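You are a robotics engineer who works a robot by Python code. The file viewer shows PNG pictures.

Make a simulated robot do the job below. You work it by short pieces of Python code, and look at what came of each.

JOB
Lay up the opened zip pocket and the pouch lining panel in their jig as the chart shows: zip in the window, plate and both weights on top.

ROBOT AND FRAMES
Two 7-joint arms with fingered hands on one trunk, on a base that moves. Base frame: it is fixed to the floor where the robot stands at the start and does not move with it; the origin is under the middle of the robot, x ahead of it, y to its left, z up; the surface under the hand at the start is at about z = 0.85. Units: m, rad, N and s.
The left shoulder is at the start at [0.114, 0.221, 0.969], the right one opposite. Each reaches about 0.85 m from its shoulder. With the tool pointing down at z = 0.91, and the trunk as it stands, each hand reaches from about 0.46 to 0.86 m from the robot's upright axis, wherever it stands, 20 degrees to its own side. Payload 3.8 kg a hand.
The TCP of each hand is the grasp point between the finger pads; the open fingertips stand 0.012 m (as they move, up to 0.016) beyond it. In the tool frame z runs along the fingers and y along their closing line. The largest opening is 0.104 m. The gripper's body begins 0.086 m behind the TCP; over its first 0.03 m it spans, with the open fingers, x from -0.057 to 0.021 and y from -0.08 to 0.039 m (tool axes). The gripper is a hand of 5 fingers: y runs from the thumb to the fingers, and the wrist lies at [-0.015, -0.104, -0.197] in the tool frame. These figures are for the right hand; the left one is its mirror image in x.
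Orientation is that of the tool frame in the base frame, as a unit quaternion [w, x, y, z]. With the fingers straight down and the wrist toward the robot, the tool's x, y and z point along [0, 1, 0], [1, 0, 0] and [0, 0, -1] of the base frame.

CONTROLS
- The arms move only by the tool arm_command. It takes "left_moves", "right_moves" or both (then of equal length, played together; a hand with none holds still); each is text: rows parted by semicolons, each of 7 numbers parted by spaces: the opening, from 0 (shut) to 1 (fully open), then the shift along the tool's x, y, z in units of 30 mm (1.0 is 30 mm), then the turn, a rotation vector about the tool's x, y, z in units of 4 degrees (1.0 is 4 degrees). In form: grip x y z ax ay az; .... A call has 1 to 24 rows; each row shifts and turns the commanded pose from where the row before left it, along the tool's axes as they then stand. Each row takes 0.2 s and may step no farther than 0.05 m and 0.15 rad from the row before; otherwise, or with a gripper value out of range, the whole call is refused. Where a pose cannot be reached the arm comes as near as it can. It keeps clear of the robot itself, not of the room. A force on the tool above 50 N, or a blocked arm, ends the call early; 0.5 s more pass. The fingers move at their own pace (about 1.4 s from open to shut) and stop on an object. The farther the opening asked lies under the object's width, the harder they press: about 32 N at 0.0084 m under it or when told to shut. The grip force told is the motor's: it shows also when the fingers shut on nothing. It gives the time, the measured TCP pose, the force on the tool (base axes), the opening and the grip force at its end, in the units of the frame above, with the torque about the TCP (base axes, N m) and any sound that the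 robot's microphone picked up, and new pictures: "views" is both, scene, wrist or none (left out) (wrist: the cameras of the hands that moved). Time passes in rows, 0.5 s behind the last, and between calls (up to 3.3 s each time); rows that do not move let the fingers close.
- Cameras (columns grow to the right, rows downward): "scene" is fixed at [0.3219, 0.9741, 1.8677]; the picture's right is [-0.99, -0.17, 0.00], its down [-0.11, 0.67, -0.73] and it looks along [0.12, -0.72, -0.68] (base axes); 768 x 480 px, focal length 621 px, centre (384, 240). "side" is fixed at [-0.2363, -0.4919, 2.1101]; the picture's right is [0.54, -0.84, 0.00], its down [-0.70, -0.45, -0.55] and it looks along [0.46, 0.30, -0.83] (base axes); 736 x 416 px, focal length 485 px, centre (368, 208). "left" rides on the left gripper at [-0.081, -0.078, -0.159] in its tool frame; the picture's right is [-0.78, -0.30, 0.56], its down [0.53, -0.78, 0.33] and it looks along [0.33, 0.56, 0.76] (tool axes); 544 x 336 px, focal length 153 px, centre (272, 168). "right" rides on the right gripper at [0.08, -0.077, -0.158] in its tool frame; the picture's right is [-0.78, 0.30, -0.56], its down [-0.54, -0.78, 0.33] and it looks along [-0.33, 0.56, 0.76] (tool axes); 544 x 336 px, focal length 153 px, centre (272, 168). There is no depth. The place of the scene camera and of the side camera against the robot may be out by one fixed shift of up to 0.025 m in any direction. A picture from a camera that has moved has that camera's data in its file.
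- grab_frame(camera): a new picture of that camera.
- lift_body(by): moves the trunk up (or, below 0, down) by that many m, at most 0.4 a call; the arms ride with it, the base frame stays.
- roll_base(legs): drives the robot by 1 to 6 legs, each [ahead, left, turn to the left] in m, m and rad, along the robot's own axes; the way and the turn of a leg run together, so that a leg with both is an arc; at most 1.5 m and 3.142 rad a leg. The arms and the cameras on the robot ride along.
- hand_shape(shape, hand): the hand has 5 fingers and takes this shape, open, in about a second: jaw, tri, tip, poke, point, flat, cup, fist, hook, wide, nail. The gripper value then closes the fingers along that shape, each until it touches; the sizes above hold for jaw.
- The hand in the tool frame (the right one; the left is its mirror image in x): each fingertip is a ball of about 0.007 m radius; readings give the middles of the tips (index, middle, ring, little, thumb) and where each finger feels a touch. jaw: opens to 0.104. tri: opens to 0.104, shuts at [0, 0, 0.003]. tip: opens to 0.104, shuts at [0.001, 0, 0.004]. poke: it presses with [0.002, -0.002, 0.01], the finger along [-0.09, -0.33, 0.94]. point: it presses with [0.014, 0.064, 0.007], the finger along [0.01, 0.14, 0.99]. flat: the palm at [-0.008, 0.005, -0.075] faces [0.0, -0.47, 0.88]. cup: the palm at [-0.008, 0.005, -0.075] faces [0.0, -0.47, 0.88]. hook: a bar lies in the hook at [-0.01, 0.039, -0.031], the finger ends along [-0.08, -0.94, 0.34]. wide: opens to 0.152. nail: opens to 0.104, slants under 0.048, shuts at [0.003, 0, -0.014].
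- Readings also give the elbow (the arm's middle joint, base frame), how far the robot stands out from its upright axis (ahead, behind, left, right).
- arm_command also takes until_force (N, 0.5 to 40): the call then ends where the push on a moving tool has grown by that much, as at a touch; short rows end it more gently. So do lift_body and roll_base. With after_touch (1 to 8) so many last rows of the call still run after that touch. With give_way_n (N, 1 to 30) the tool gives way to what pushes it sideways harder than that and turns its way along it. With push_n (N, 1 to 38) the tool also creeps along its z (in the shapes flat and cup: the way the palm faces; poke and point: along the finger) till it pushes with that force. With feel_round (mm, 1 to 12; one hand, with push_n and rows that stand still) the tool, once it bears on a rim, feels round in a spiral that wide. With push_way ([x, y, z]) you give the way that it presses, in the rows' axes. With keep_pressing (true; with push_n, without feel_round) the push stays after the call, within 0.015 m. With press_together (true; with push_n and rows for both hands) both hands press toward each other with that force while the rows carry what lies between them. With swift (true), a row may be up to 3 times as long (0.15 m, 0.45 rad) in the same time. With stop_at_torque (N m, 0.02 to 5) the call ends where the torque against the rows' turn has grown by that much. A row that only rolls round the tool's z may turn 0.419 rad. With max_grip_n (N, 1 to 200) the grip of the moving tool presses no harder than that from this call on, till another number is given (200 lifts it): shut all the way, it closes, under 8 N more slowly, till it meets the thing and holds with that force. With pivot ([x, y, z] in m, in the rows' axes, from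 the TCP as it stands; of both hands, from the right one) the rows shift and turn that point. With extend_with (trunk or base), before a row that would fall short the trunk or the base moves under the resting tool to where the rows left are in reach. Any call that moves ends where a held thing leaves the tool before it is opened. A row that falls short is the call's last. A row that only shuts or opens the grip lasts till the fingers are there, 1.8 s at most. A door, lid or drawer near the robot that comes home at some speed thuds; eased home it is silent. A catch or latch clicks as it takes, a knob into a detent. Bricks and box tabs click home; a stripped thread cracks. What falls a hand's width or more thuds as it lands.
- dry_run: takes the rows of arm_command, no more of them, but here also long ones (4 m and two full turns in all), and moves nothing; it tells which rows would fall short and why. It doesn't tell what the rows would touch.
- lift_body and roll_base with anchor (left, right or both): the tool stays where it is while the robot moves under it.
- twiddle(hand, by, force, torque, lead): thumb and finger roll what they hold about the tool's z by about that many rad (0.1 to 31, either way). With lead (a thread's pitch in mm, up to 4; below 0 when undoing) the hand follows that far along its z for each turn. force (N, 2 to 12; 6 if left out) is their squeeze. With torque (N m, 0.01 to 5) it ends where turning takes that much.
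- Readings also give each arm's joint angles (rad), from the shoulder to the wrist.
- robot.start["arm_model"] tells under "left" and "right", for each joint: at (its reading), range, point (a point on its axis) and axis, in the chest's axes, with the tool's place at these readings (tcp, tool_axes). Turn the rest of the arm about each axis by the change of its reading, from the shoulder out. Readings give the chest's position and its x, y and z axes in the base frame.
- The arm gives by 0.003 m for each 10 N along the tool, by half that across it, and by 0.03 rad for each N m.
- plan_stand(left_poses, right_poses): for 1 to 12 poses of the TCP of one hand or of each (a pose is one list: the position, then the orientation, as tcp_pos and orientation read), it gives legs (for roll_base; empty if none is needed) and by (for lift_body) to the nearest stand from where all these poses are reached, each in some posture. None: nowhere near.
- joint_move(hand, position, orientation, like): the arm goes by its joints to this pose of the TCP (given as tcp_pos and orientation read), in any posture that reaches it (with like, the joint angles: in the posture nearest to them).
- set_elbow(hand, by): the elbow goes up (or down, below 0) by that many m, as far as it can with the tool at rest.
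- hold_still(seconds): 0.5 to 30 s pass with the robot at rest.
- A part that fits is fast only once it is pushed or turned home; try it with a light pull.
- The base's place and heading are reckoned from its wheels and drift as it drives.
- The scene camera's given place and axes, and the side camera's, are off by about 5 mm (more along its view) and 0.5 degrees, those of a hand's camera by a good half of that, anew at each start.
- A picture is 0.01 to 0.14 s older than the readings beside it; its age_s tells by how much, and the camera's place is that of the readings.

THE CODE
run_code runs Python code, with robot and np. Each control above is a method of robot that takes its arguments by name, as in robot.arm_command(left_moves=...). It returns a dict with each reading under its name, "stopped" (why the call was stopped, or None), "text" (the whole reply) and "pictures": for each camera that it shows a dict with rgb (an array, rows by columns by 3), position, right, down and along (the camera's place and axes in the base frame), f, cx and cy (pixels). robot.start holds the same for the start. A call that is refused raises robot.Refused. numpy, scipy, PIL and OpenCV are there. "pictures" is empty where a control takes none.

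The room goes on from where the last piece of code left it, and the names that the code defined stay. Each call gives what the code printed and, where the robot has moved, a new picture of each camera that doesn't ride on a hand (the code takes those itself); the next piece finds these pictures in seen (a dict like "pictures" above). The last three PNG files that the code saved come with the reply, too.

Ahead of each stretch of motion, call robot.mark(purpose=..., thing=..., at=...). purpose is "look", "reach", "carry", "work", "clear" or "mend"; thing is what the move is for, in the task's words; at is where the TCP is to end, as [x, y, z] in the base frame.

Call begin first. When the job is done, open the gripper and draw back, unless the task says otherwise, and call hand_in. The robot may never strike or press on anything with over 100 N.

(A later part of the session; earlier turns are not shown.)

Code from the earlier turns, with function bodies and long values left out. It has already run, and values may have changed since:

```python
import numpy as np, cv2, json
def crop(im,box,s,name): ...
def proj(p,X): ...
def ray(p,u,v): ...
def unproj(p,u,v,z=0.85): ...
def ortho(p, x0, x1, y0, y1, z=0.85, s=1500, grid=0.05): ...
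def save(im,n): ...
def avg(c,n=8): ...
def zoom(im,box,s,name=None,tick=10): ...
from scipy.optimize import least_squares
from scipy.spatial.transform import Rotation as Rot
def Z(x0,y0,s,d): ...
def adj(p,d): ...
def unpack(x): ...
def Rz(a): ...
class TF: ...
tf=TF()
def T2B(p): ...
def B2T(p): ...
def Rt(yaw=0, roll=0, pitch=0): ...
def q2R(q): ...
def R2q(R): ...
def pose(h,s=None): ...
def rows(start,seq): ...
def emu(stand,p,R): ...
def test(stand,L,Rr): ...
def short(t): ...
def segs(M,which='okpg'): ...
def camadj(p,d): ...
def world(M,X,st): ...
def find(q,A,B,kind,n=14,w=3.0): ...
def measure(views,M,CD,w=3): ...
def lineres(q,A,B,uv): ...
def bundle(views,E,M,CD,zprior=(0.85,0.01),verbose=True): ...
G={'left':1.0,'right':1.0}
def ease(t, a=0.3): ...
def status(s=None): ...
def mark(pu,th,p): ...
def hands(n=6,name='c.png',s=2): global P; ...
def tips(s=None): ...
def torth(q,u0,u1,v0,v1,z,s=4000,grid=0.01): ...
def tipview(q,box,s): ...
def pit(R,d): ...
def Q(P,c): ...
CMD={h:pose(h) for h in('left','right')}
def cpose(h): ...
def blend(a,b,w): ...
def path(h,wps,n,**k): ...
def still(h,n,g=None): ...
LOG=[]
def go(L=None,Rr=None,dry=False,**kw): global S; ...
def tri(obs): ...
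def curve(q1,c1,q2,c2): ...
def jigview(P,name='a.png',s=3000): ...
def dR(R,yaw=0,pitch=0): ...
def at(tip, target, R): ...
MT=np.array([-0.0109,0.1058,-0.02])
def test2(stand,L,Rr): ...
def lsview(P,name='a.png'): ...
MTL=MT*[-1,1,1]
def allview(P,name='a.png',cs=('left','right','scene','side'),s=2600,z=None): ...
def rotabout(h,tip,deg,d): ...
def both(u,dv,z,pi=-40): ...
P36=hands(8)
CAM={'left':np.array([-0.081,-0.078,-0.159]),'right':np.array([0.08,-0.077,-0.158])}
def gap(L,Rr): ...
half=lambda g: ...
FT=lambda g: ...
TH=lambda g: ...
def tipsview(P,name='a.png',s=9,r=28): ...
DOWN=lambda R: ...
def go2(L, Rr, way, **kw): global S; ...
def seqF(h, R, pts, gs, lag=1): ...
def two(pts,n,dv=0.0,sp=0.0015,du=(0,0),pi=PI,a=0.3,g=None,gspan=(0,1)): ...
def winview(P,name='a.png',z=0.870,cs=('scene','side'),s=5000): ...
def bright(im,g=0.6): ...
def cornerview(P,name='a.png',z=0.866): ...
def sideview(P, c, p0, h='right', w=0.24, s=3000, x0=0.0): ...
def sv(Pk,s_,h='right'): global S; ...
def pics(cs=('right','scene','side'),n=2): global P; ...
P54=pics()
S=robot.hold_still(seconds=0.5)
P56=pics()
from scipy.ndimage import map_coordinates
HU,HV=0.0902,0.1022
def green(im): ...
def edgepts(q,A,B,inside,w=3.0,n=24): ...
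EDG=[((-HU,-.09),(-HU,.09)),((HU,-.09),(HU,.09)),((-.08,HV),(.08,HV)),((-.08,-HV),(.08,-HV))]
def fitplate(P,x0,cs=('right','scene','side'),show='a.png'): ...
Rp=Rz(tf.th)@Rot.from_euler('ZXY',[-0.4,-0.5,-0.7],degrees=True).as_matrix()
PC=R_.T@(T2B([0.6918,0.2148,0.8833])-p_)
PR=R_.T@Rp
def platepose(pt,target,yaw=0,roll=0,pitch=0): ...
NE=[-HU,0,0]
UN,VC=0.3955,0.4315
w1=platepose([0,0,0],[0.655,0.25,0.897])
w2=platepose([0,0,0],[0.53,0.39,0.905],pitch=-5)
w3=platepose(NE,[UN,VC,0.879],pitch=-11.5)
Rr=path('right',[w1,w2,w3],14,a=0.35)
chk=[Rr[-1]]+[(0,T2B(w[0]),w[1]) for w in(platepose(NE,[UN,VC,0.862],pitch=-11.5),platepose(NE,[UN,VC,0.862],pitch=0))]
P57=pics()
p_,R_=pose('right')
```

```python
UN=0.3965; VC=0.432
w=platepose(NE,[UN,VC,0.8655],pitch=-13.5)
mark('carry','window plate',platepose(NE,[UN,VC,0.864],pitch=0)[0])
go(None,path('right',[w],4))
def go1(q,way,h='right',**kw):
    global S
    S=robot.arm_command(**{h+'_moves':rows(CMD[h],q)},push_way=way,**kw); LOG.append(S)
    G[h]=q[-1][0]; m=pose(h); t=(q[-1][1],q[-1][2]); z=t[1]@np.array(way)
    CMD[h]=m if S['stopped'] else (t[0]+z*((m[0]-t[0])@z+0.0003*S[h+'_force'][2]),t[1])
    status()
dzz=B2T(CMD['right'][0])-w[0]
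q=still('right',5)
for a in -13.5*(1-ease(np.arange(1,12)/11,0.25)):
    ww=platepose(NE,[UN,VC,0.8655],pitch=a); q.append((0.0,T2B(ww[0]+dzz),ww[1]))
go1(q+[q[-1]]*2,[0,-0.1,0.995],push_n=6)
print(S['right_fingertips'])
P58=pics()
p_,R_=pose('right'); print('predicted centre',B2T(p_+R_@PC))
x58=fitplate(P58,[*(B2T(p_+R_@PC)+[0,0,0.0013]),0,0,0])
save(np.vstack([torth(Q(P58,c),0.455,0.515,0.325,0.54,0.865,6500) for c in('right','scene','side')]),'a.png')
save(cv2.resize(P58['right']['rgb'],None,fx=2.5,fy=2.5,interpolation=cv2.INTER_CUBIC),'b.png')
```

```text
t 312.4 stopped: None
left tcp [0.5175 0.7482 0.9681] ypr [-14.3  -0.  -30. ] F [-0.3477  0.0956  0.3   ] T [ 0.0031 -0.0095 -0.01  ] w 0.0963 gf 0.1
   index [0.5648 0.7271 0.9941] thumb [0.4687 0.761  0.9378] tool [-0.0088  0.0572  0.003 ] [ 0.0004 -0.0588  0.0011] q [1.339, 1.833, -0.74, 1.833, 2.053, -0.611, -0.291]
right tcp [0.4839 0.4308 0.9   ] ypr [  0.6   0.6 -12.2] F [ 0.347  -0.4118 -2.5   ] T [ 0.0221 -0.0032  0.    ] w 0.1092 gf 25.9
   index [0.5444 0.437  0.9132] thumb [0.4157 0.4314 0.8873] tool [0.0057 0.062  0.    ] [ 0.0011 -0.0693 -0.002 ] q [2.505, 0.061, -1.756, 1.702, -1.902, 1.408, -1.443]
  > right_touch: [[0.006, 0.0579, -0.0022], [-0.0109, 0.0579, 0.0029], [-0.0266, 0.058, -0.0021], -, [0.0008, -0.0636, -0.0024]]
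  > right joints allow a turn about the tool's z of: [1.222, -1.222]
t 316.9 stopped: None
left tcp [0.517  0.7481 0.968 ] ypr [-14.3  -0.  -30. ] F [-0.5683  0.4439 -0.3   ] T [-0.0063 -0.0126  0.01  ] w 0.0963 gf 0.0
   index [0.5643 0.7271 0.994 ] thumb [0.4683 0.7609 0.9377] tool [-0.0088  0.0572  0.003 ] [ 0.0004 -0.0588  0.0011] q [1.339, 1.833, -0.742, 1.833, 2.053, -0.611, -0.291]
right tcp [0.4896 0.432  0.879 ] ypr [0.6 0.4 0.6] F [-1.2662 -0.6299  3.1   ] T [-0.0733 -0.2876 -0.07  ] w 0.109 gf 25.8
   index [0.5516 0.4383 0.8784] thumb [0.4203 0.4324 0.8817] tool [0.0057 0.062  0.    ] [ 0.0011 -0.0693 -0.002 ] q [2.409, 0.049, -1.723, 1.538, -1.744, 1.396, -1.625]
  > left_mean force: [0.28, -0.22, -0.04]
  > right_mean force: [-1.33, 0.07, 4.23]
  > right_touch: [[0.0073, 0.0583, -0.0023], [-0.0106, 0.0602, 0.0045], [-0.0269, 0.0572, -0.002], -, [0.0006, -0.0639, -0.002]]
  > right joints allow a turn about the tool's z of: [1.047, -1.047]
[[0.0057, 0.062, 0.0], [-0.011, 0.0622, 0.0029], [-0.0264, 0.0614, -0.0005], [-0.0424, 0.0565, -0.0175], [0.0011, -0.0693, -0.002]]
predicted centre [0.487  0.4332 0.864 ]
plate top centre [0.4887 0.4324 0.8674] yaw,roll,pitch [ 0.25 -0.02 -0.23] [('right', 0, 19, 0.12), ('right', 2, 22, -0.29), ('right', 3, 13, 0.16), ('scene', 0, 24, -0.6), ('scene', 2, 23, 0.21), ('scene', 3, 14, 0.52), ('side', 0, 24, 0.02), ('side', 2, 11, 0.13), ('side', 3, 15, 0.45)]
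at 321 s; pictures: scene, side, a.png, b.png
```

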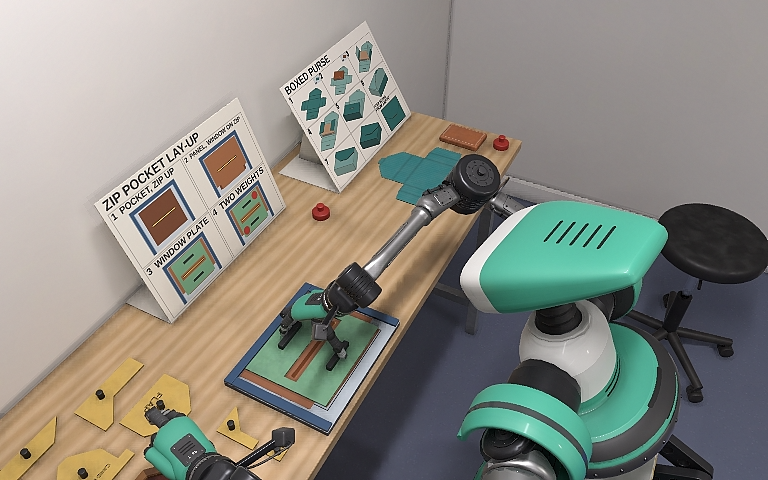

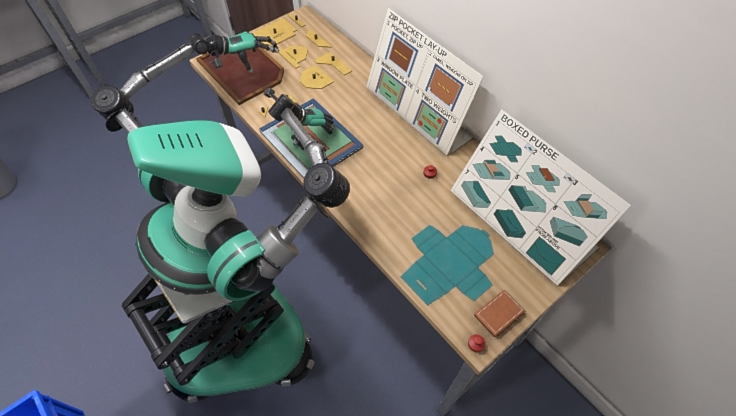

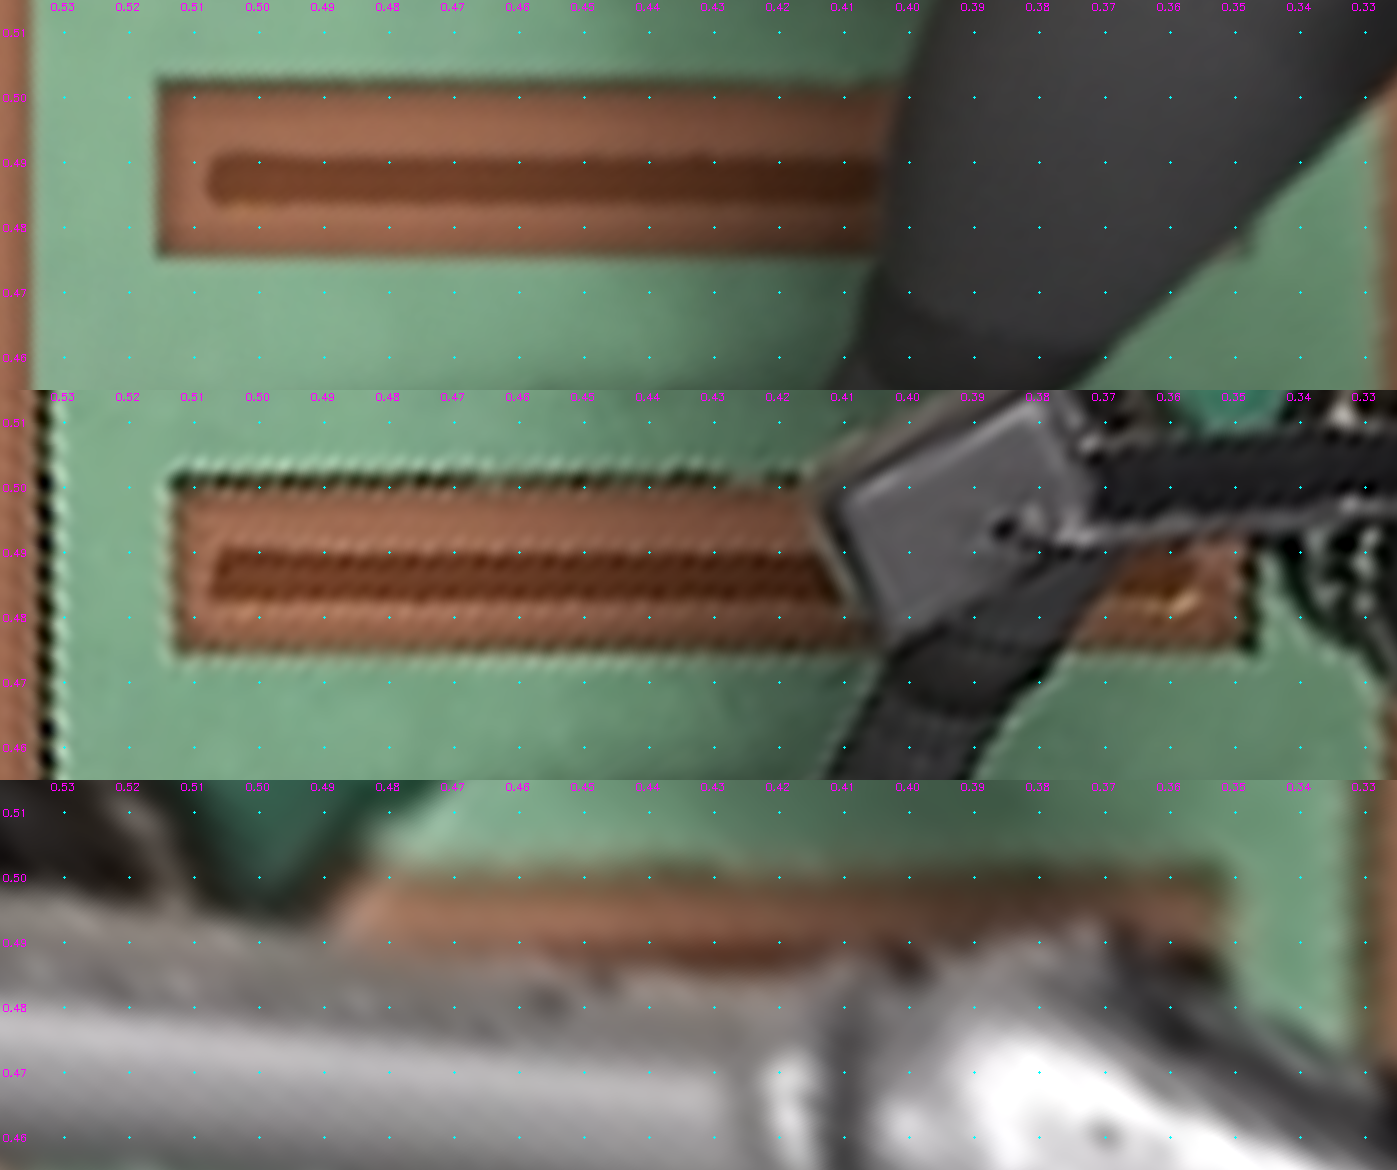

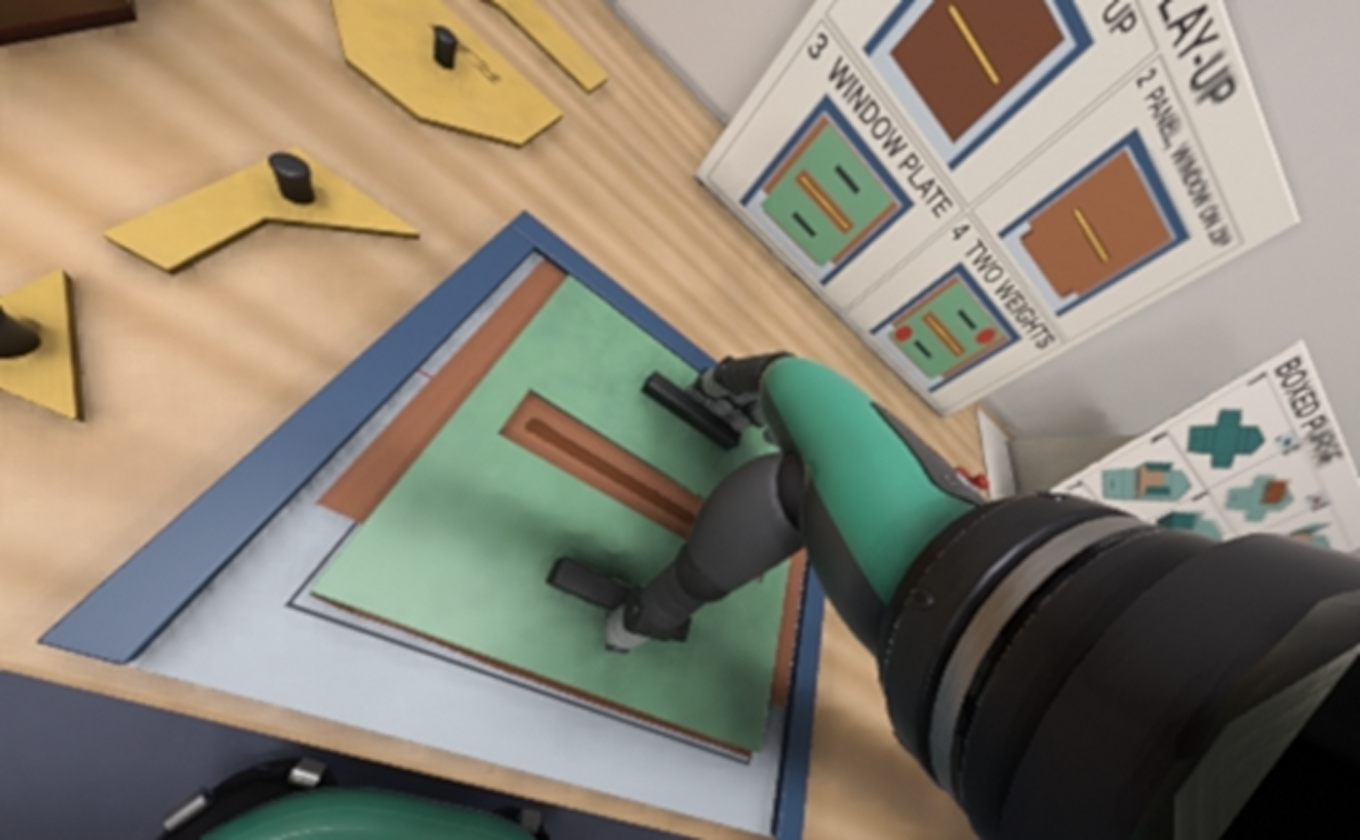

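```python
P59=pics(('left','right','scene'),4)
for c in('left','right','scene'): print(c,B2T(Q(P59,c)['position']))
save(np.vstack([bright(torth(Q(P59,c),0.46,0.515,0.33,0.565,0.865,6200),0.75) for c in('left','right','scene')]),'a.png')
save(np.vstack([bright(torth(Q(P59,c),0.38,0.42,0.30,0.565,0.864,5500),0.75) for c in('right','scene')]+[bright(torth(Q(P59,c),0.56,0.605,0.30,0.565,0.866,5500),0.75) for c in('left','right','scene')]),'b.png')
save(zoom(P59['left']['rgb'],(360,20,544,230),6,tick=0),'c.png')
```

```text
left [0.3565 0.7027 1.0669]
right [0.4101 0.5114 1.0449]
scene [0.0139 1.0197 1.8537]
at 330 s; pictures: a.png, b.png, c.png
```

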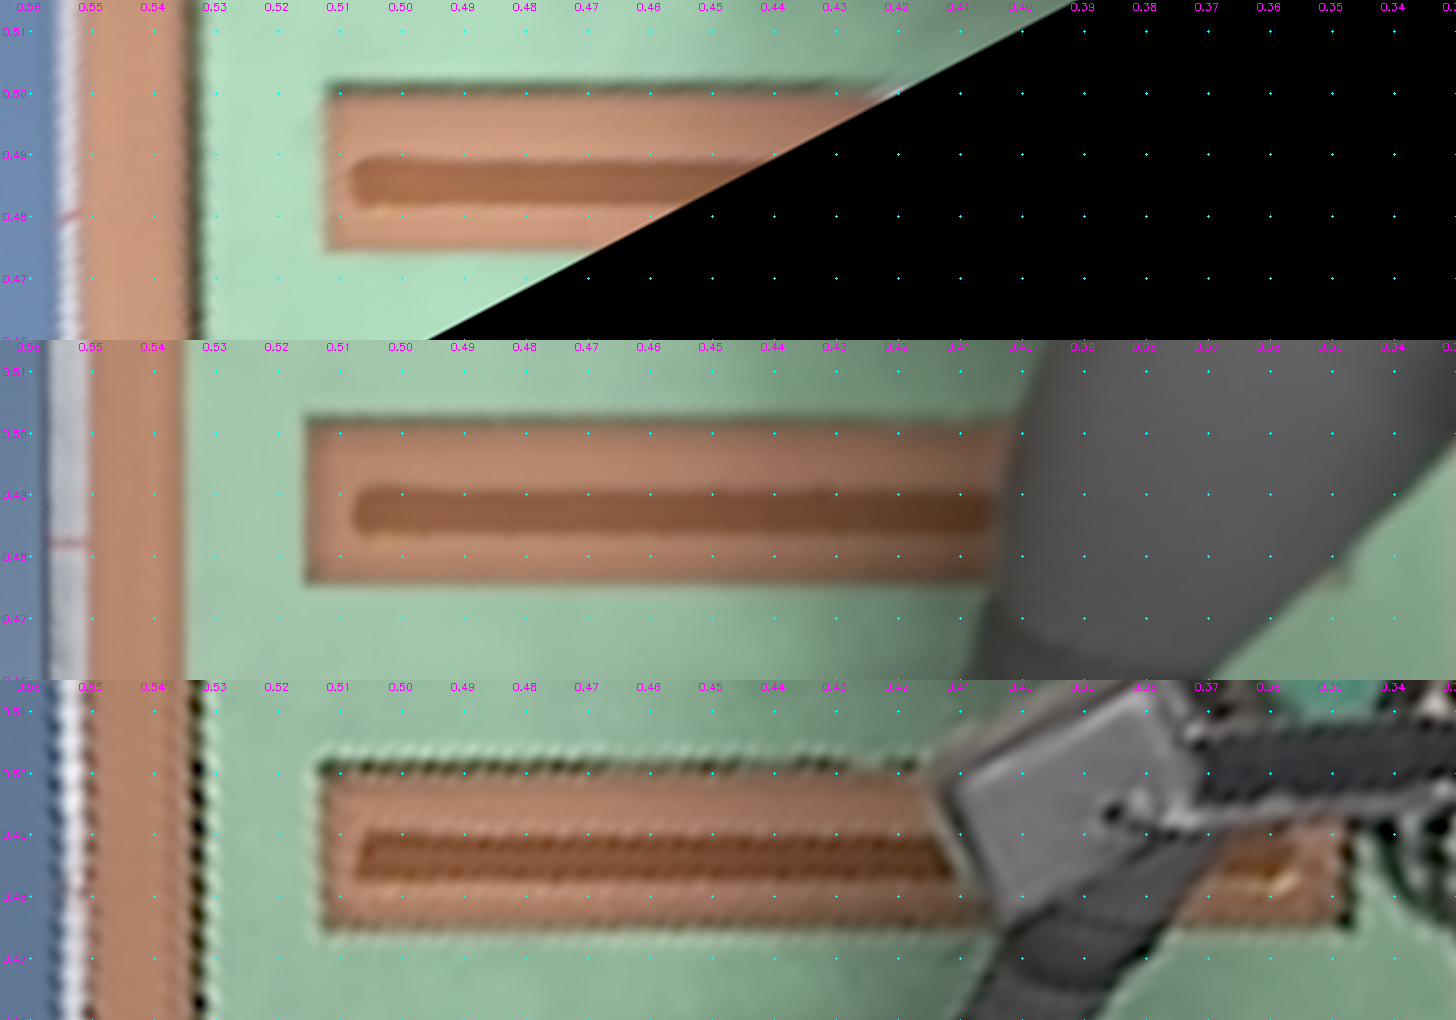

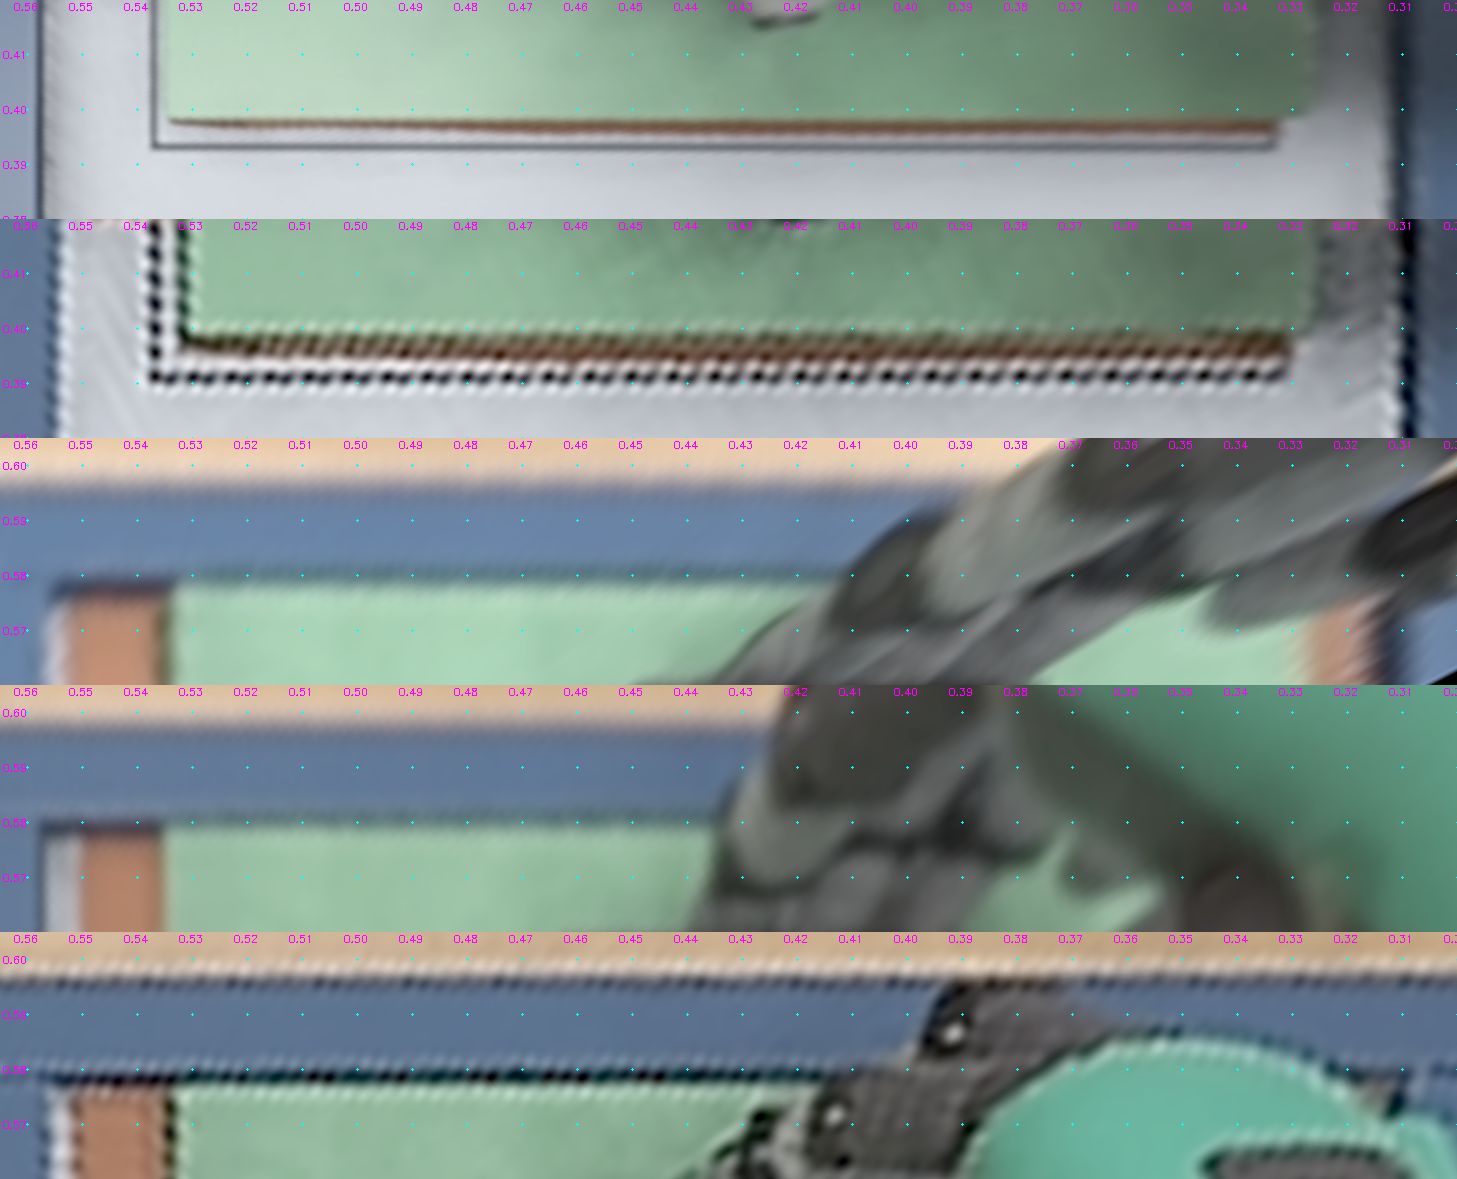

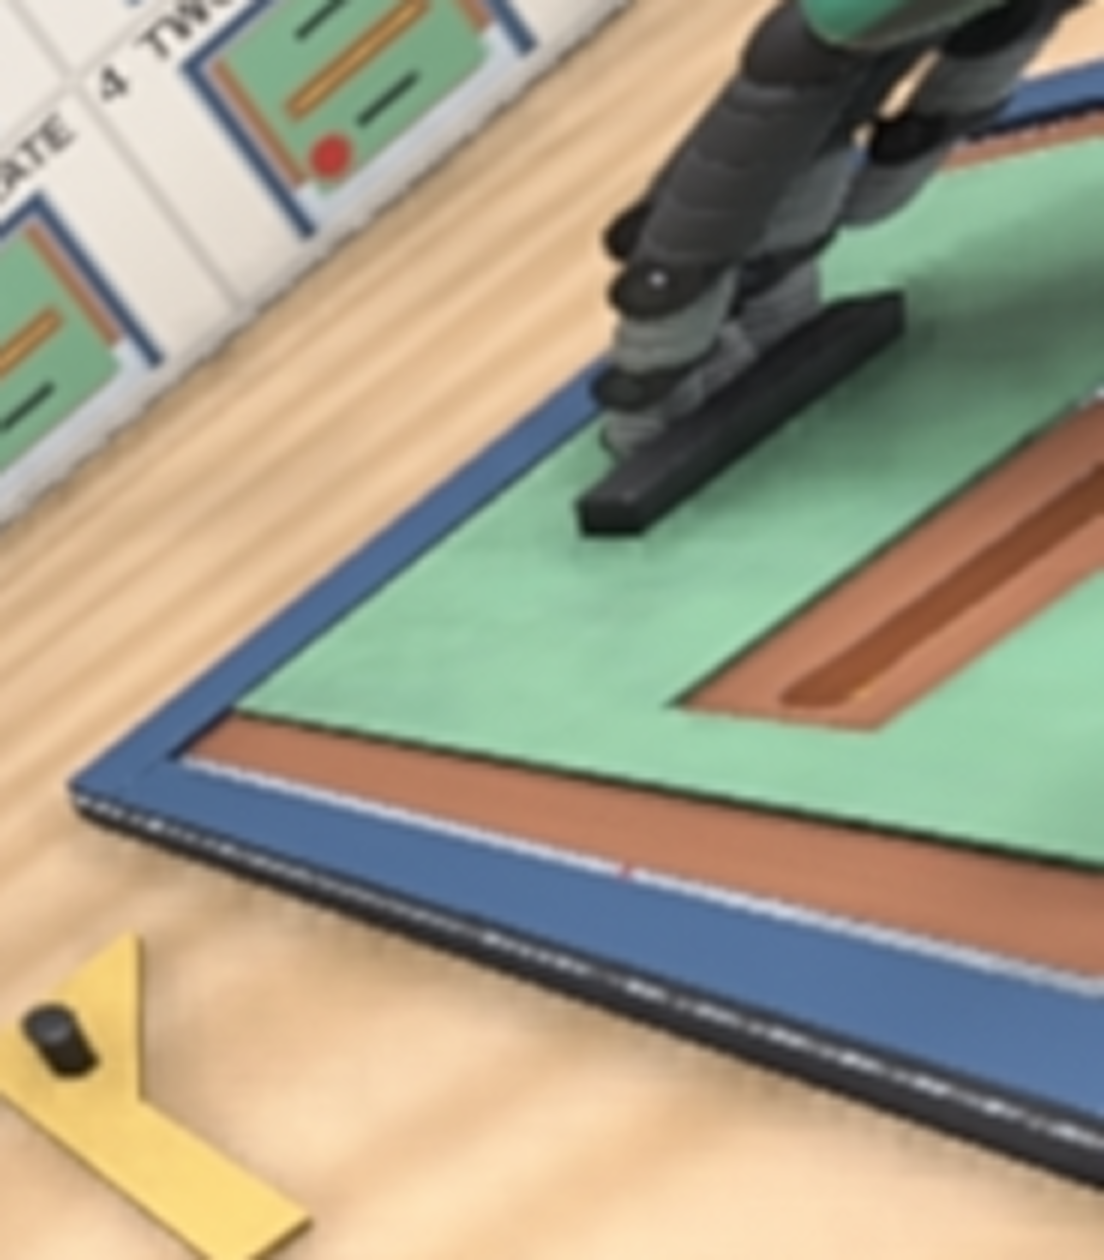

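```python
mark('mend','pouch lining panel',B2T(CMD['right'][0])-[0.005,0,0])
q=path('right',[(B2T(CMD['right'][0])-[0.005,0,0],CMD['right'][1])],5,a=0.2)
go(None,q+[q[-1]]*2)
P60=pics(('right','scene'),3)
def lay(P,name='a.png',cs=('right','scene')):
    save(np.vstack([bright(torth(Q(P,c),0.465,0.51,0.325,0.565,0.865,6000),0.75) for c in cs]+[bright(torth(Q(P,c),0.38,0.43,0.325,0.565,0.864,6000),0.75) for c in cs[:1]]+[bright(torth(Q(P,c),0.56,0.59,0.325,0.565,0.865,6000),0.75) for c in cs]),name)
lay(P60)
```

```text
t 332.5 stopped: None
left tcp [0.5171 0.7482 0.9683] ypr [-14.3  -0.  -30. ] F [-0.5375  0.0327 -0.1   ] T [ 0.0253 -0.0127  0.02  ] w 0.0963 gf 0.0
   index [0.5644 0.7271 0.9943] thumb [0.4684 0.761  0.938 ] tool [-0.0088  0.0572  0.003 ] [ 0.0004 -0.0588  0.0011] q [1.339, 1.833, -0.74, 1.833, 2.053, -0.611, -0.291]
right tcp [0.4865 0.4314 0.8798] ypr [0.5 0.6 0.4] F [ 1.8647 -0.5413  2.9   ] T [-0.0607 -0.294   0.    ] w 0.109 gf 26.9
   index [0.5484 0.4376 0.8794] thumb [0.4172 0.4318 0.8823] tool [0.0057 0.062  0.    ] [ 0.0011 -0.0693 -0.002 ] q [2.412, 0.056, -1.719, 1.559, -1.744, 1.4, -1.613]
  > left_mean force: [0.18, -0.1, 0.48]
  > right_mean force: [1.06, -0.76, 2.84]
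  > right_touch: [[0.0069, 0.0588, -0.0014], [-0.0108, 0.059, 0.0045], [-0.0275, 0.0583, -0.0023], -, [0.0008, -0.0641, -0.0007]]
  > right joints allow a turn about the tool's z of: [1.047, -1.047]
at 337 s; pictures: scene, side, a.png
```

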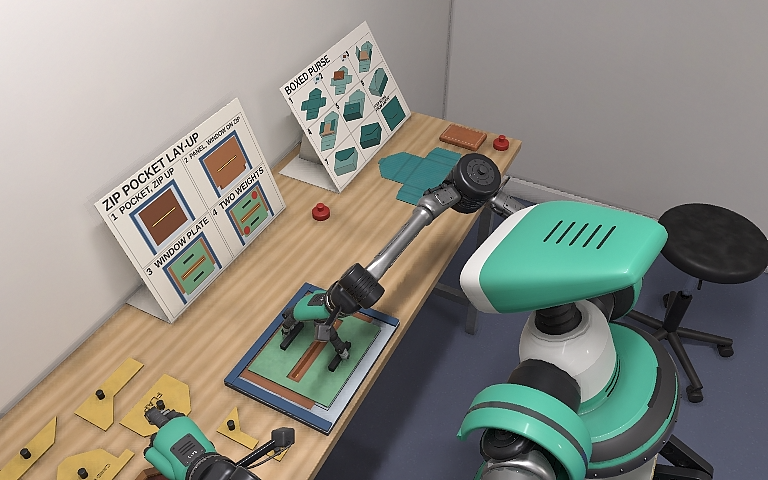

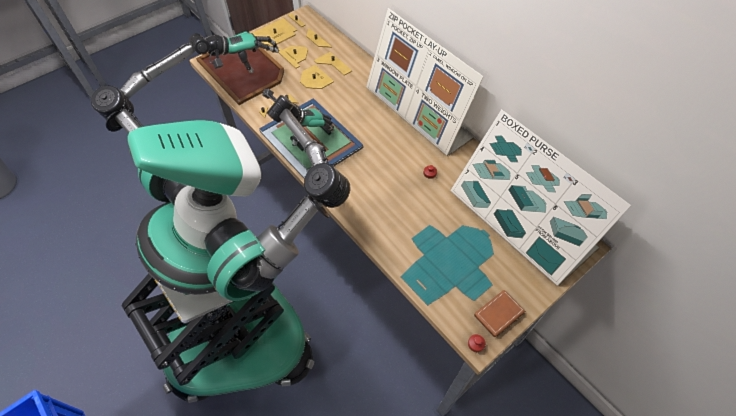

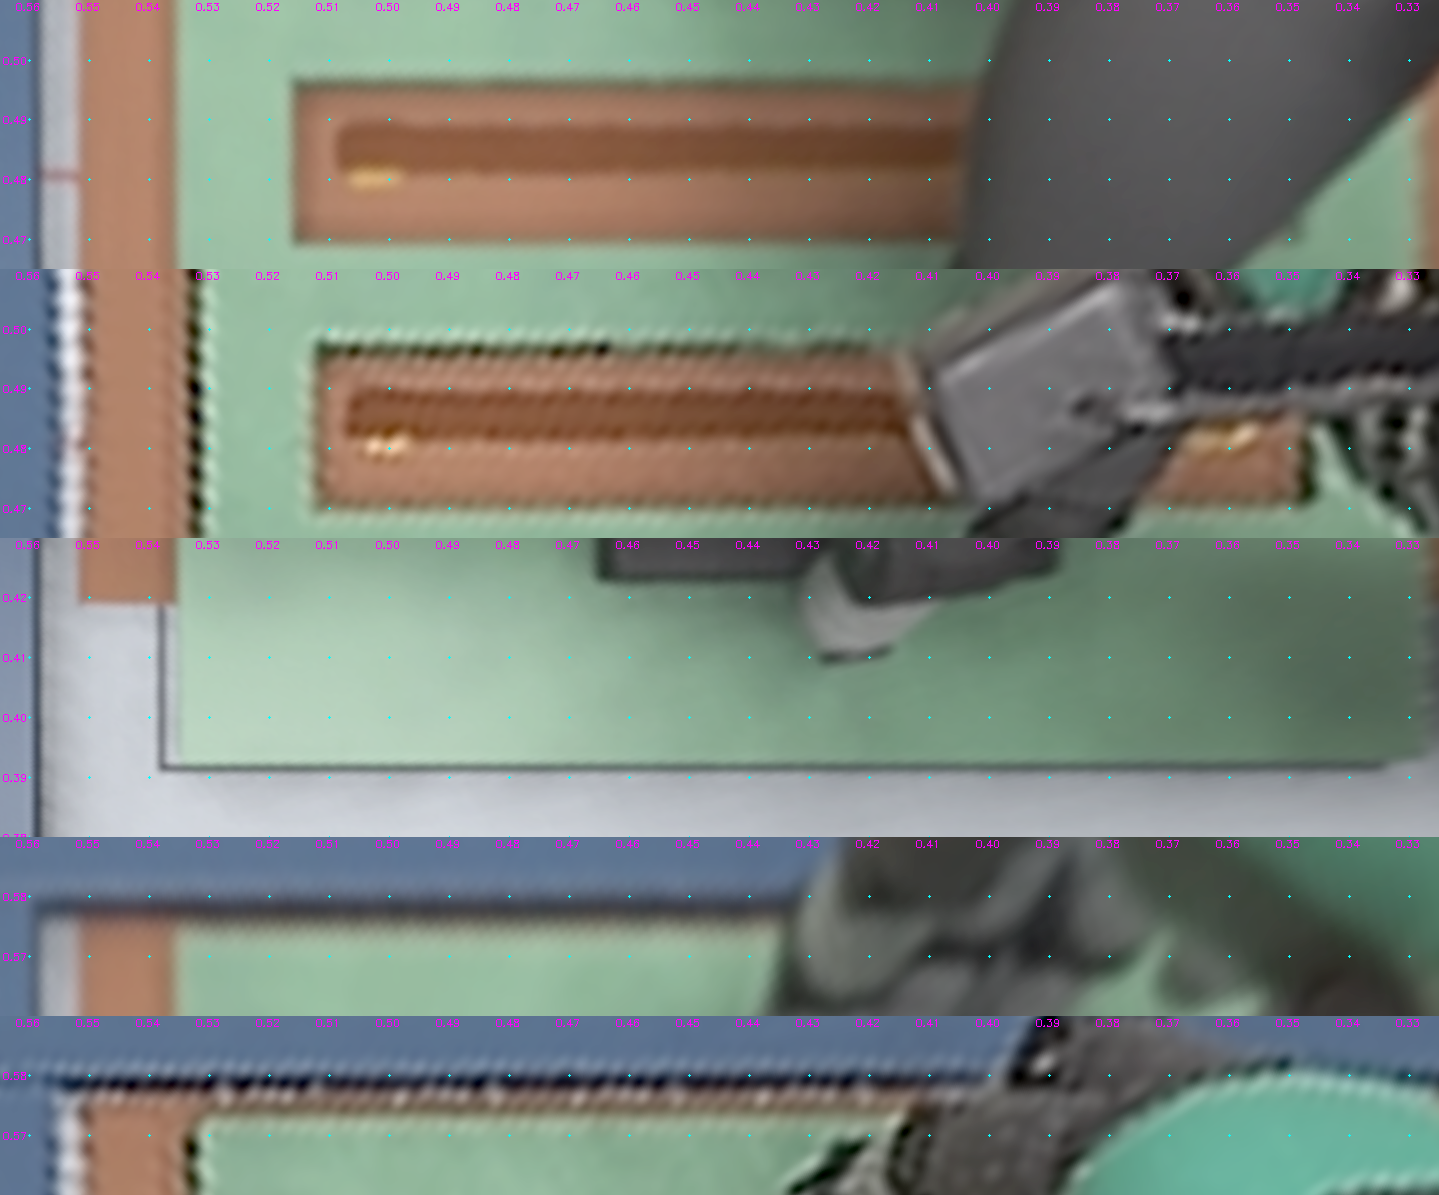

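```python
print(MT,MTL)
RF=Rt(-48,2.5,12)
tl=at(MTL,[0.558,0.5445,0.879],RF); print(tl)
FL=np.array([[-0.0113,0.0963,-0.0259],[0.0103,0.1063,-0.019],[0.0331,0.0983,-0.0239],[0.0547,0.0746,-0.0357],[-0.04,0.0576,-0.0468]])
print(B2T(T2B(tl)+RF@CAM['left']),B2T(pose('right')[0]+pose('right')[1]@CAM['right']))
for f in FL: print(B2T(T2B(tl)+RF@f))
L=path('left',[(tl+[0,0.025,0.035],Rt(-42,2,5)),(tl,RF)],11)
print(min(B2T(p+R@f)[2] for g,p,R in L for f in FL))
go(L,None,dry=True)
```

```text
[-0.0109  0.1058 -0.02  ] [ 0.0109  0.1058 -0.02  ]
[0.4778 0.6171 0.881 ]
[0.3832 0.5901 1.049 ] [0.4099 0.5091 1.0392]
[0.5359 0.5354 0.8858]
[0.5578 0.5439 0.8779]
[0.5699 0.564  0.8853]
[0.5716 0.5934 0.9027]
[0.4912 0.5403 0.913 ]
0.8778927548441449
left max step 0.0214
every row is in reach
at 340 s; pictures: scene, side
```

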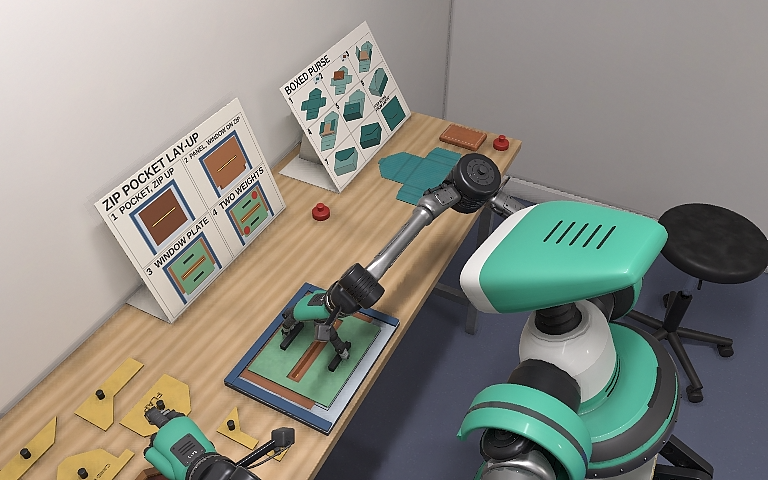

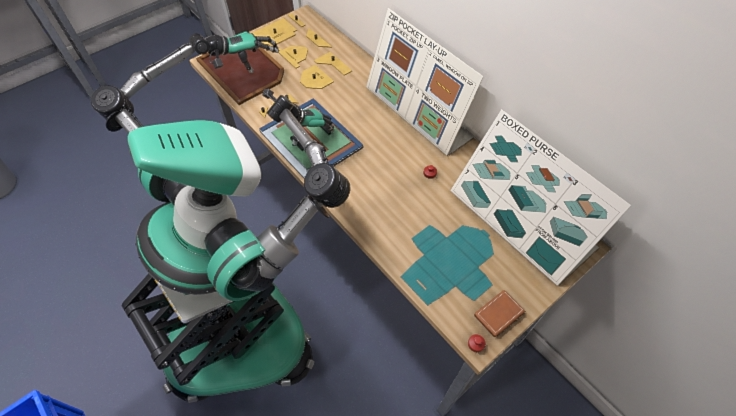

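```python
tl=at(MTL,[0.452,0.5445,0.876],RF)
mark('mend','pouch lining panel',tl)
S=robot.hand_shape(shape='flat',hand='left'); G['left']=1.0; CMD['left']=pose('left')
L=path('left',[(tl+[0.02,0.03,0.04],Rt(-42,2,5)),(tl,RF)],12)
Rr=path('right',[(B2T(CMD['right'][0])+[0.0005,0,0.0017],CMD['right'][1])],12)
print('gap',gap(L,Rr),min(B2T(p+R@f)[2] for g,p,R in L for f in FL))
go(L,Rr,dry=True)
go(L,Rr)
p_,R_=pose('left'); print([B2T(p_+R_@np.array(f)) for f in S['left_fingertips']])
P61=pics(('left','right'),2)
save(np.vstack([bright(torth(Q(P61,c),0.41,0.51,0.38,0.58,0.865,6000),0.75) for c in('left','right')]),'a.png')
save(np.vstack([cv2.resize(P61[c]['rgb'],None,fx=2,fy=2,interpolation=cv2.INTER_CUBIC) for c in('left','right')]),'b.png')
```

```text
gap 0.1556772877657116 0.8748927548441449
left max step 0.0264
right max step 0.0002
every row is in reach
t 344.1 stopped: None
left tcp [0.3725 0.6186 0.8768] ypr [-48.1   2.4  11.9] F [-0.254  -0.5055  0.7   ] T [-0.0095 -0.0031  0.    ] w 0.0961 gf 0.1
   index [0.4303 0.5376 0.8799] thumb [0.3862 0.5426 0.9089] tool [-0.0109  0.096  -0.0239] [-0.0392  0.0573 -0.0466] q [1.175, 1.688, -0.442, 2.168, 1.932, -1.388, -0.29]
right tcp [0.4853 0.4321 0.8797] ypr [0.7 0.8 0.9] F [-0.9512 -1.263   0.4   ] T [-0.0352 -0.2118 -0.06  ] w 0.1089 gf 26.3
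   index [0.5472 0.4386 0.8788] thumb [0.416  0.4324 0.8828] tool [0.0057 0.062  0.    ] [ 0.0011 -0.0693 -0.002 ] q [2.41, 0.052, -1.717, 1.55, -1.738, 1.401, -1.618]
  > right_touch: [[0.0072, 0.0574, -0.0021], [-0.0116, 0.0578, 0.0042], [-0.0263, 0.0568, -0.0011], -, [0.001, -0.0644, -0.0009]]
  > left joints allow a turn about the tool's z of: [1.222, -1.222]
  > right joints allow a turn about the tool's z of: [1.047, -1.047]
[array([0.4303, 0.5376, 0.8799]), array([0.4536, 0.5461, 0.8741]), array([0.4638, 0.5653, 0.8818]), array([0.4663, 0.5937, 0.899 ]), array([0.3862, 0.5426, 0.9089])]
at 344 s; pictures: scene, side, a.png, b.png
```

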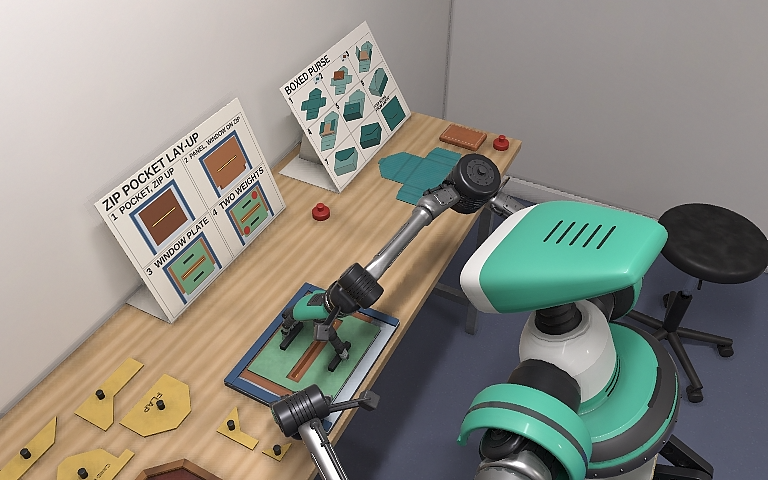

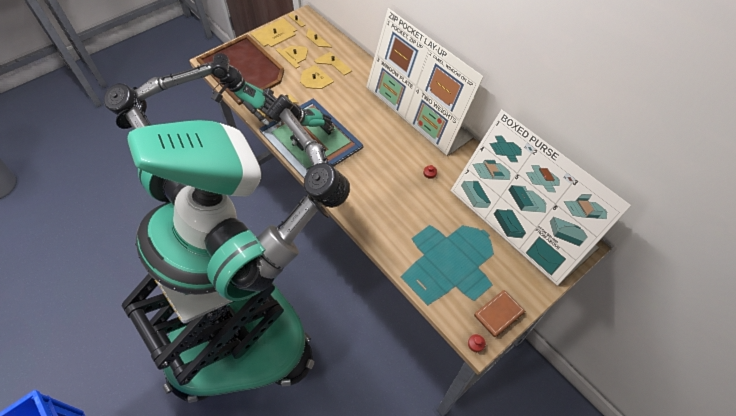

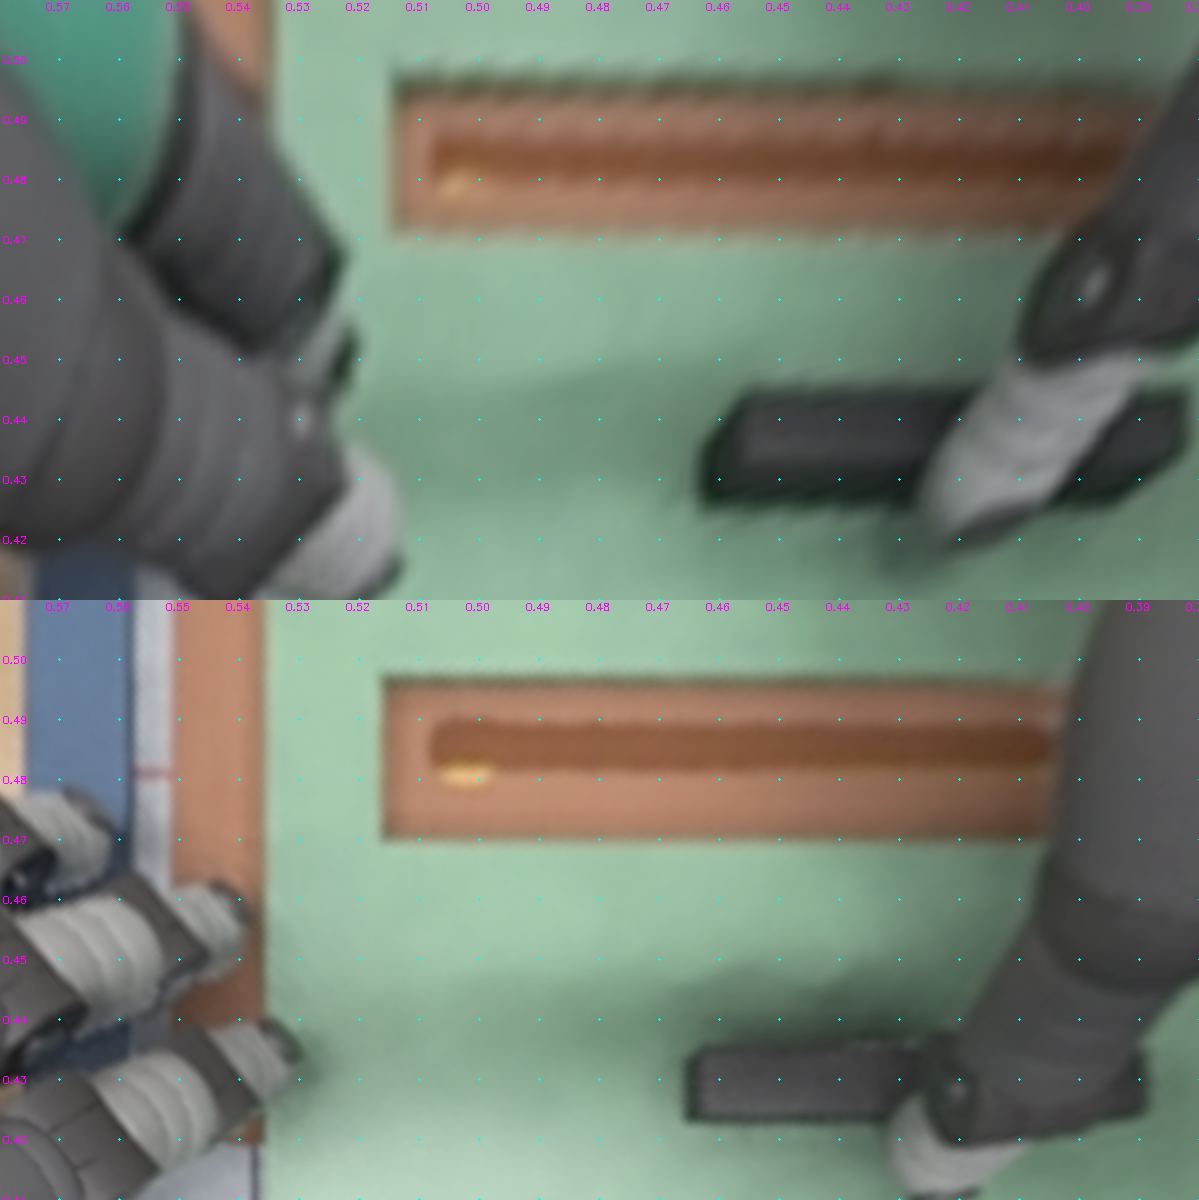

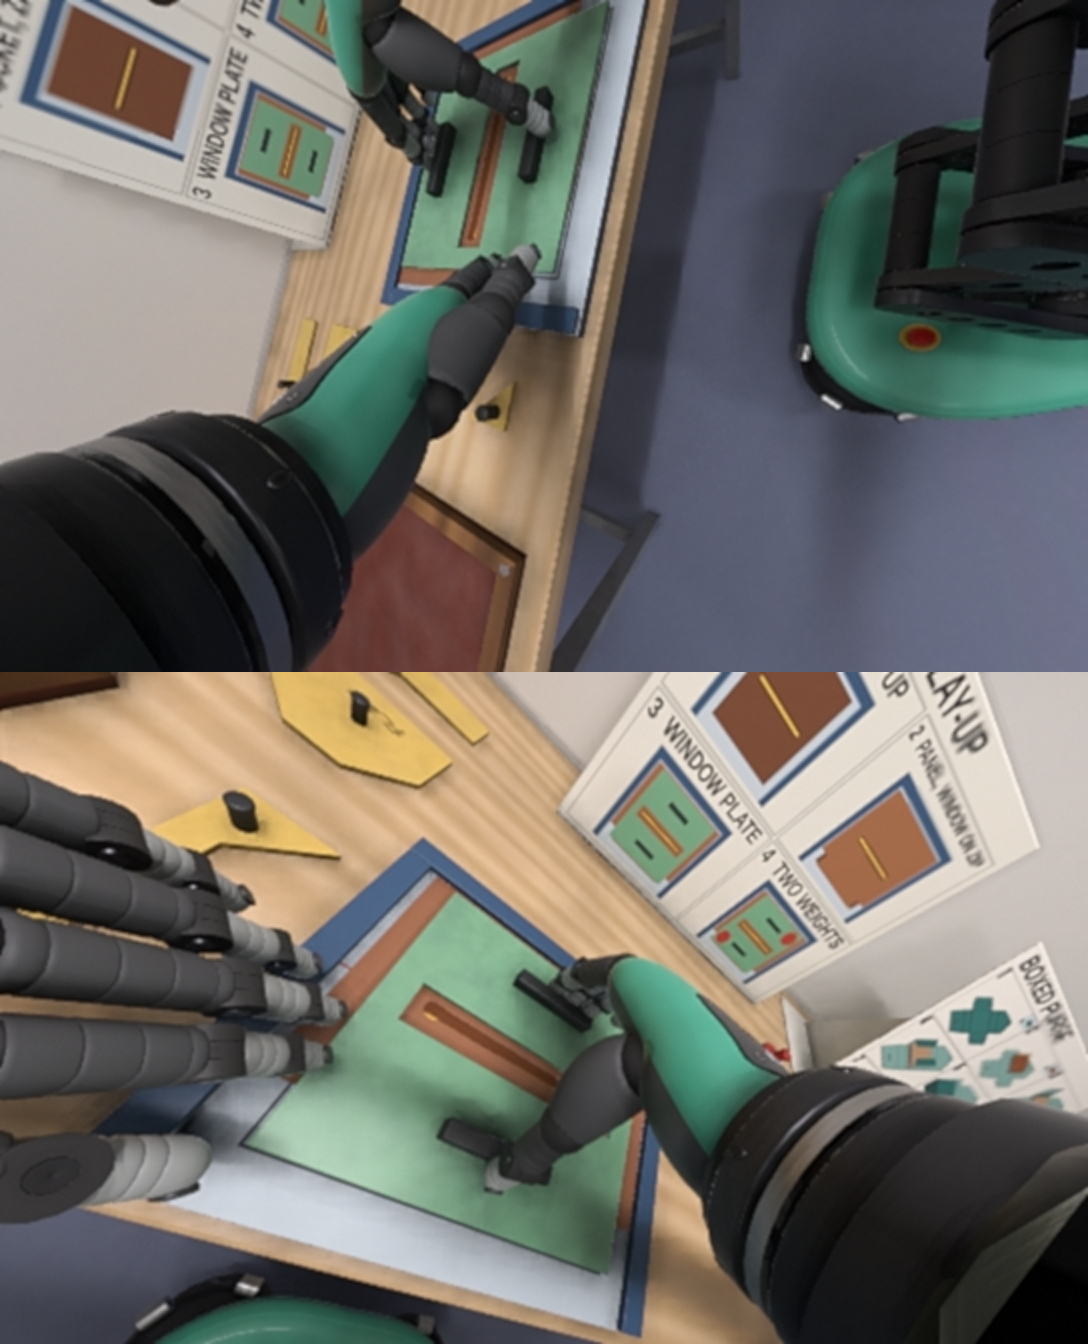

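```python
RF=Rt(-48,1,14)
t2=at(MTL,[0.452,0.5438,0.872],RF)
q=path('left',[(t2,RF)],2)
q=q+[q[-1]]*3+path('left',[(t2+[-0.0055,0,0],RF)],5,start=q[-1][1:])
mark('mend','pouch lining panel',t2+[-0.0055,0,0])
go1(q,DOWN(RF),h='left',push_n=3.5)
p_,R_=pose('left'); print([B2T(p_+R_@np.array(f)) for f in S['left_fingertips']])
P62=pics(('left','right','scene'),3)
def lay2(Ps,name='a.png',c='right'):
    save(np.vstack([bright(torth(Q(P,c),0.385,0.50,0.33,0.575,0.865,6000),0.75) for P in Ps]),name)
lay2([P61,P62])
save(np.vstack([bright(torth(Q(P62,c),0.465,0.51,0.325,0.565,0.865,6000),0.75) for c in('left','scene')]+[bright(torth(Q(P62,c),0.56,0.59,0.325,0.565,0.865,6000),0.75) for c in('right','scene')]),'b.png')
```

```text
t 346.7 stopped: None
left tcp [0.3682 0.6157 0.8741] ypr [-48.    1.2  13.5] F [1.6465 1.0719 4.2   ] T [-0.2916 -0.3283  0.09  ] w 0.0961 gf 0.0
   index [0.4263 0.5348 0.8747] thumb [0.3832 0.5395 0.9052] tool [-0.0109  0.096  -0.0239] [-0.0392  0.0573 -0.0466] q [1.162, 1.66, -0.426, 2.164, 1.92, -1.429, -0.26]
right tcp [0.4853 0.432  0.8795] ypr [0.5 0.6 0.7] F [-0.474   0.1591  0.2   ] T [-0.0165 -0.332  -0.03  ] w 0.1089 gf 25.9
   index [0.5472 0.4383 0.8788] thumb [0.416  0.4325 0.8823] tool [0.0057 0.062  0.    ] [ 0.0011 -0.0693 -0.002 ] q [2.41, 0.052, -1.719, 1.552, -1.742, 1.4, -1.614]
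  > left_touch: [-, [0.0064, 0.1157, -0.0198], -, -, -]
  > right_touch: [[0.0068, 0.0579, -0.0026], [-0.0111, 0.0591, 0.0038], [-0.0253, 0.057, -0.0011], -, [0.0011, -0.0644, -0.0009]]
  > left joints allow a turn about the tool's z of: [1.222, -1.222]
[array([0.4263, 0.5348, 0.8747]), array([0.4492, 0.5422, 0.87  ]), array([0.4598, 0.5627, 0.8758]), array([0.4628, 0.591 , 0.893 ]), array([0.3832, 0.5395, 0.9052])]
at 347 s; pictures: scene, side, a.png, b.png
```

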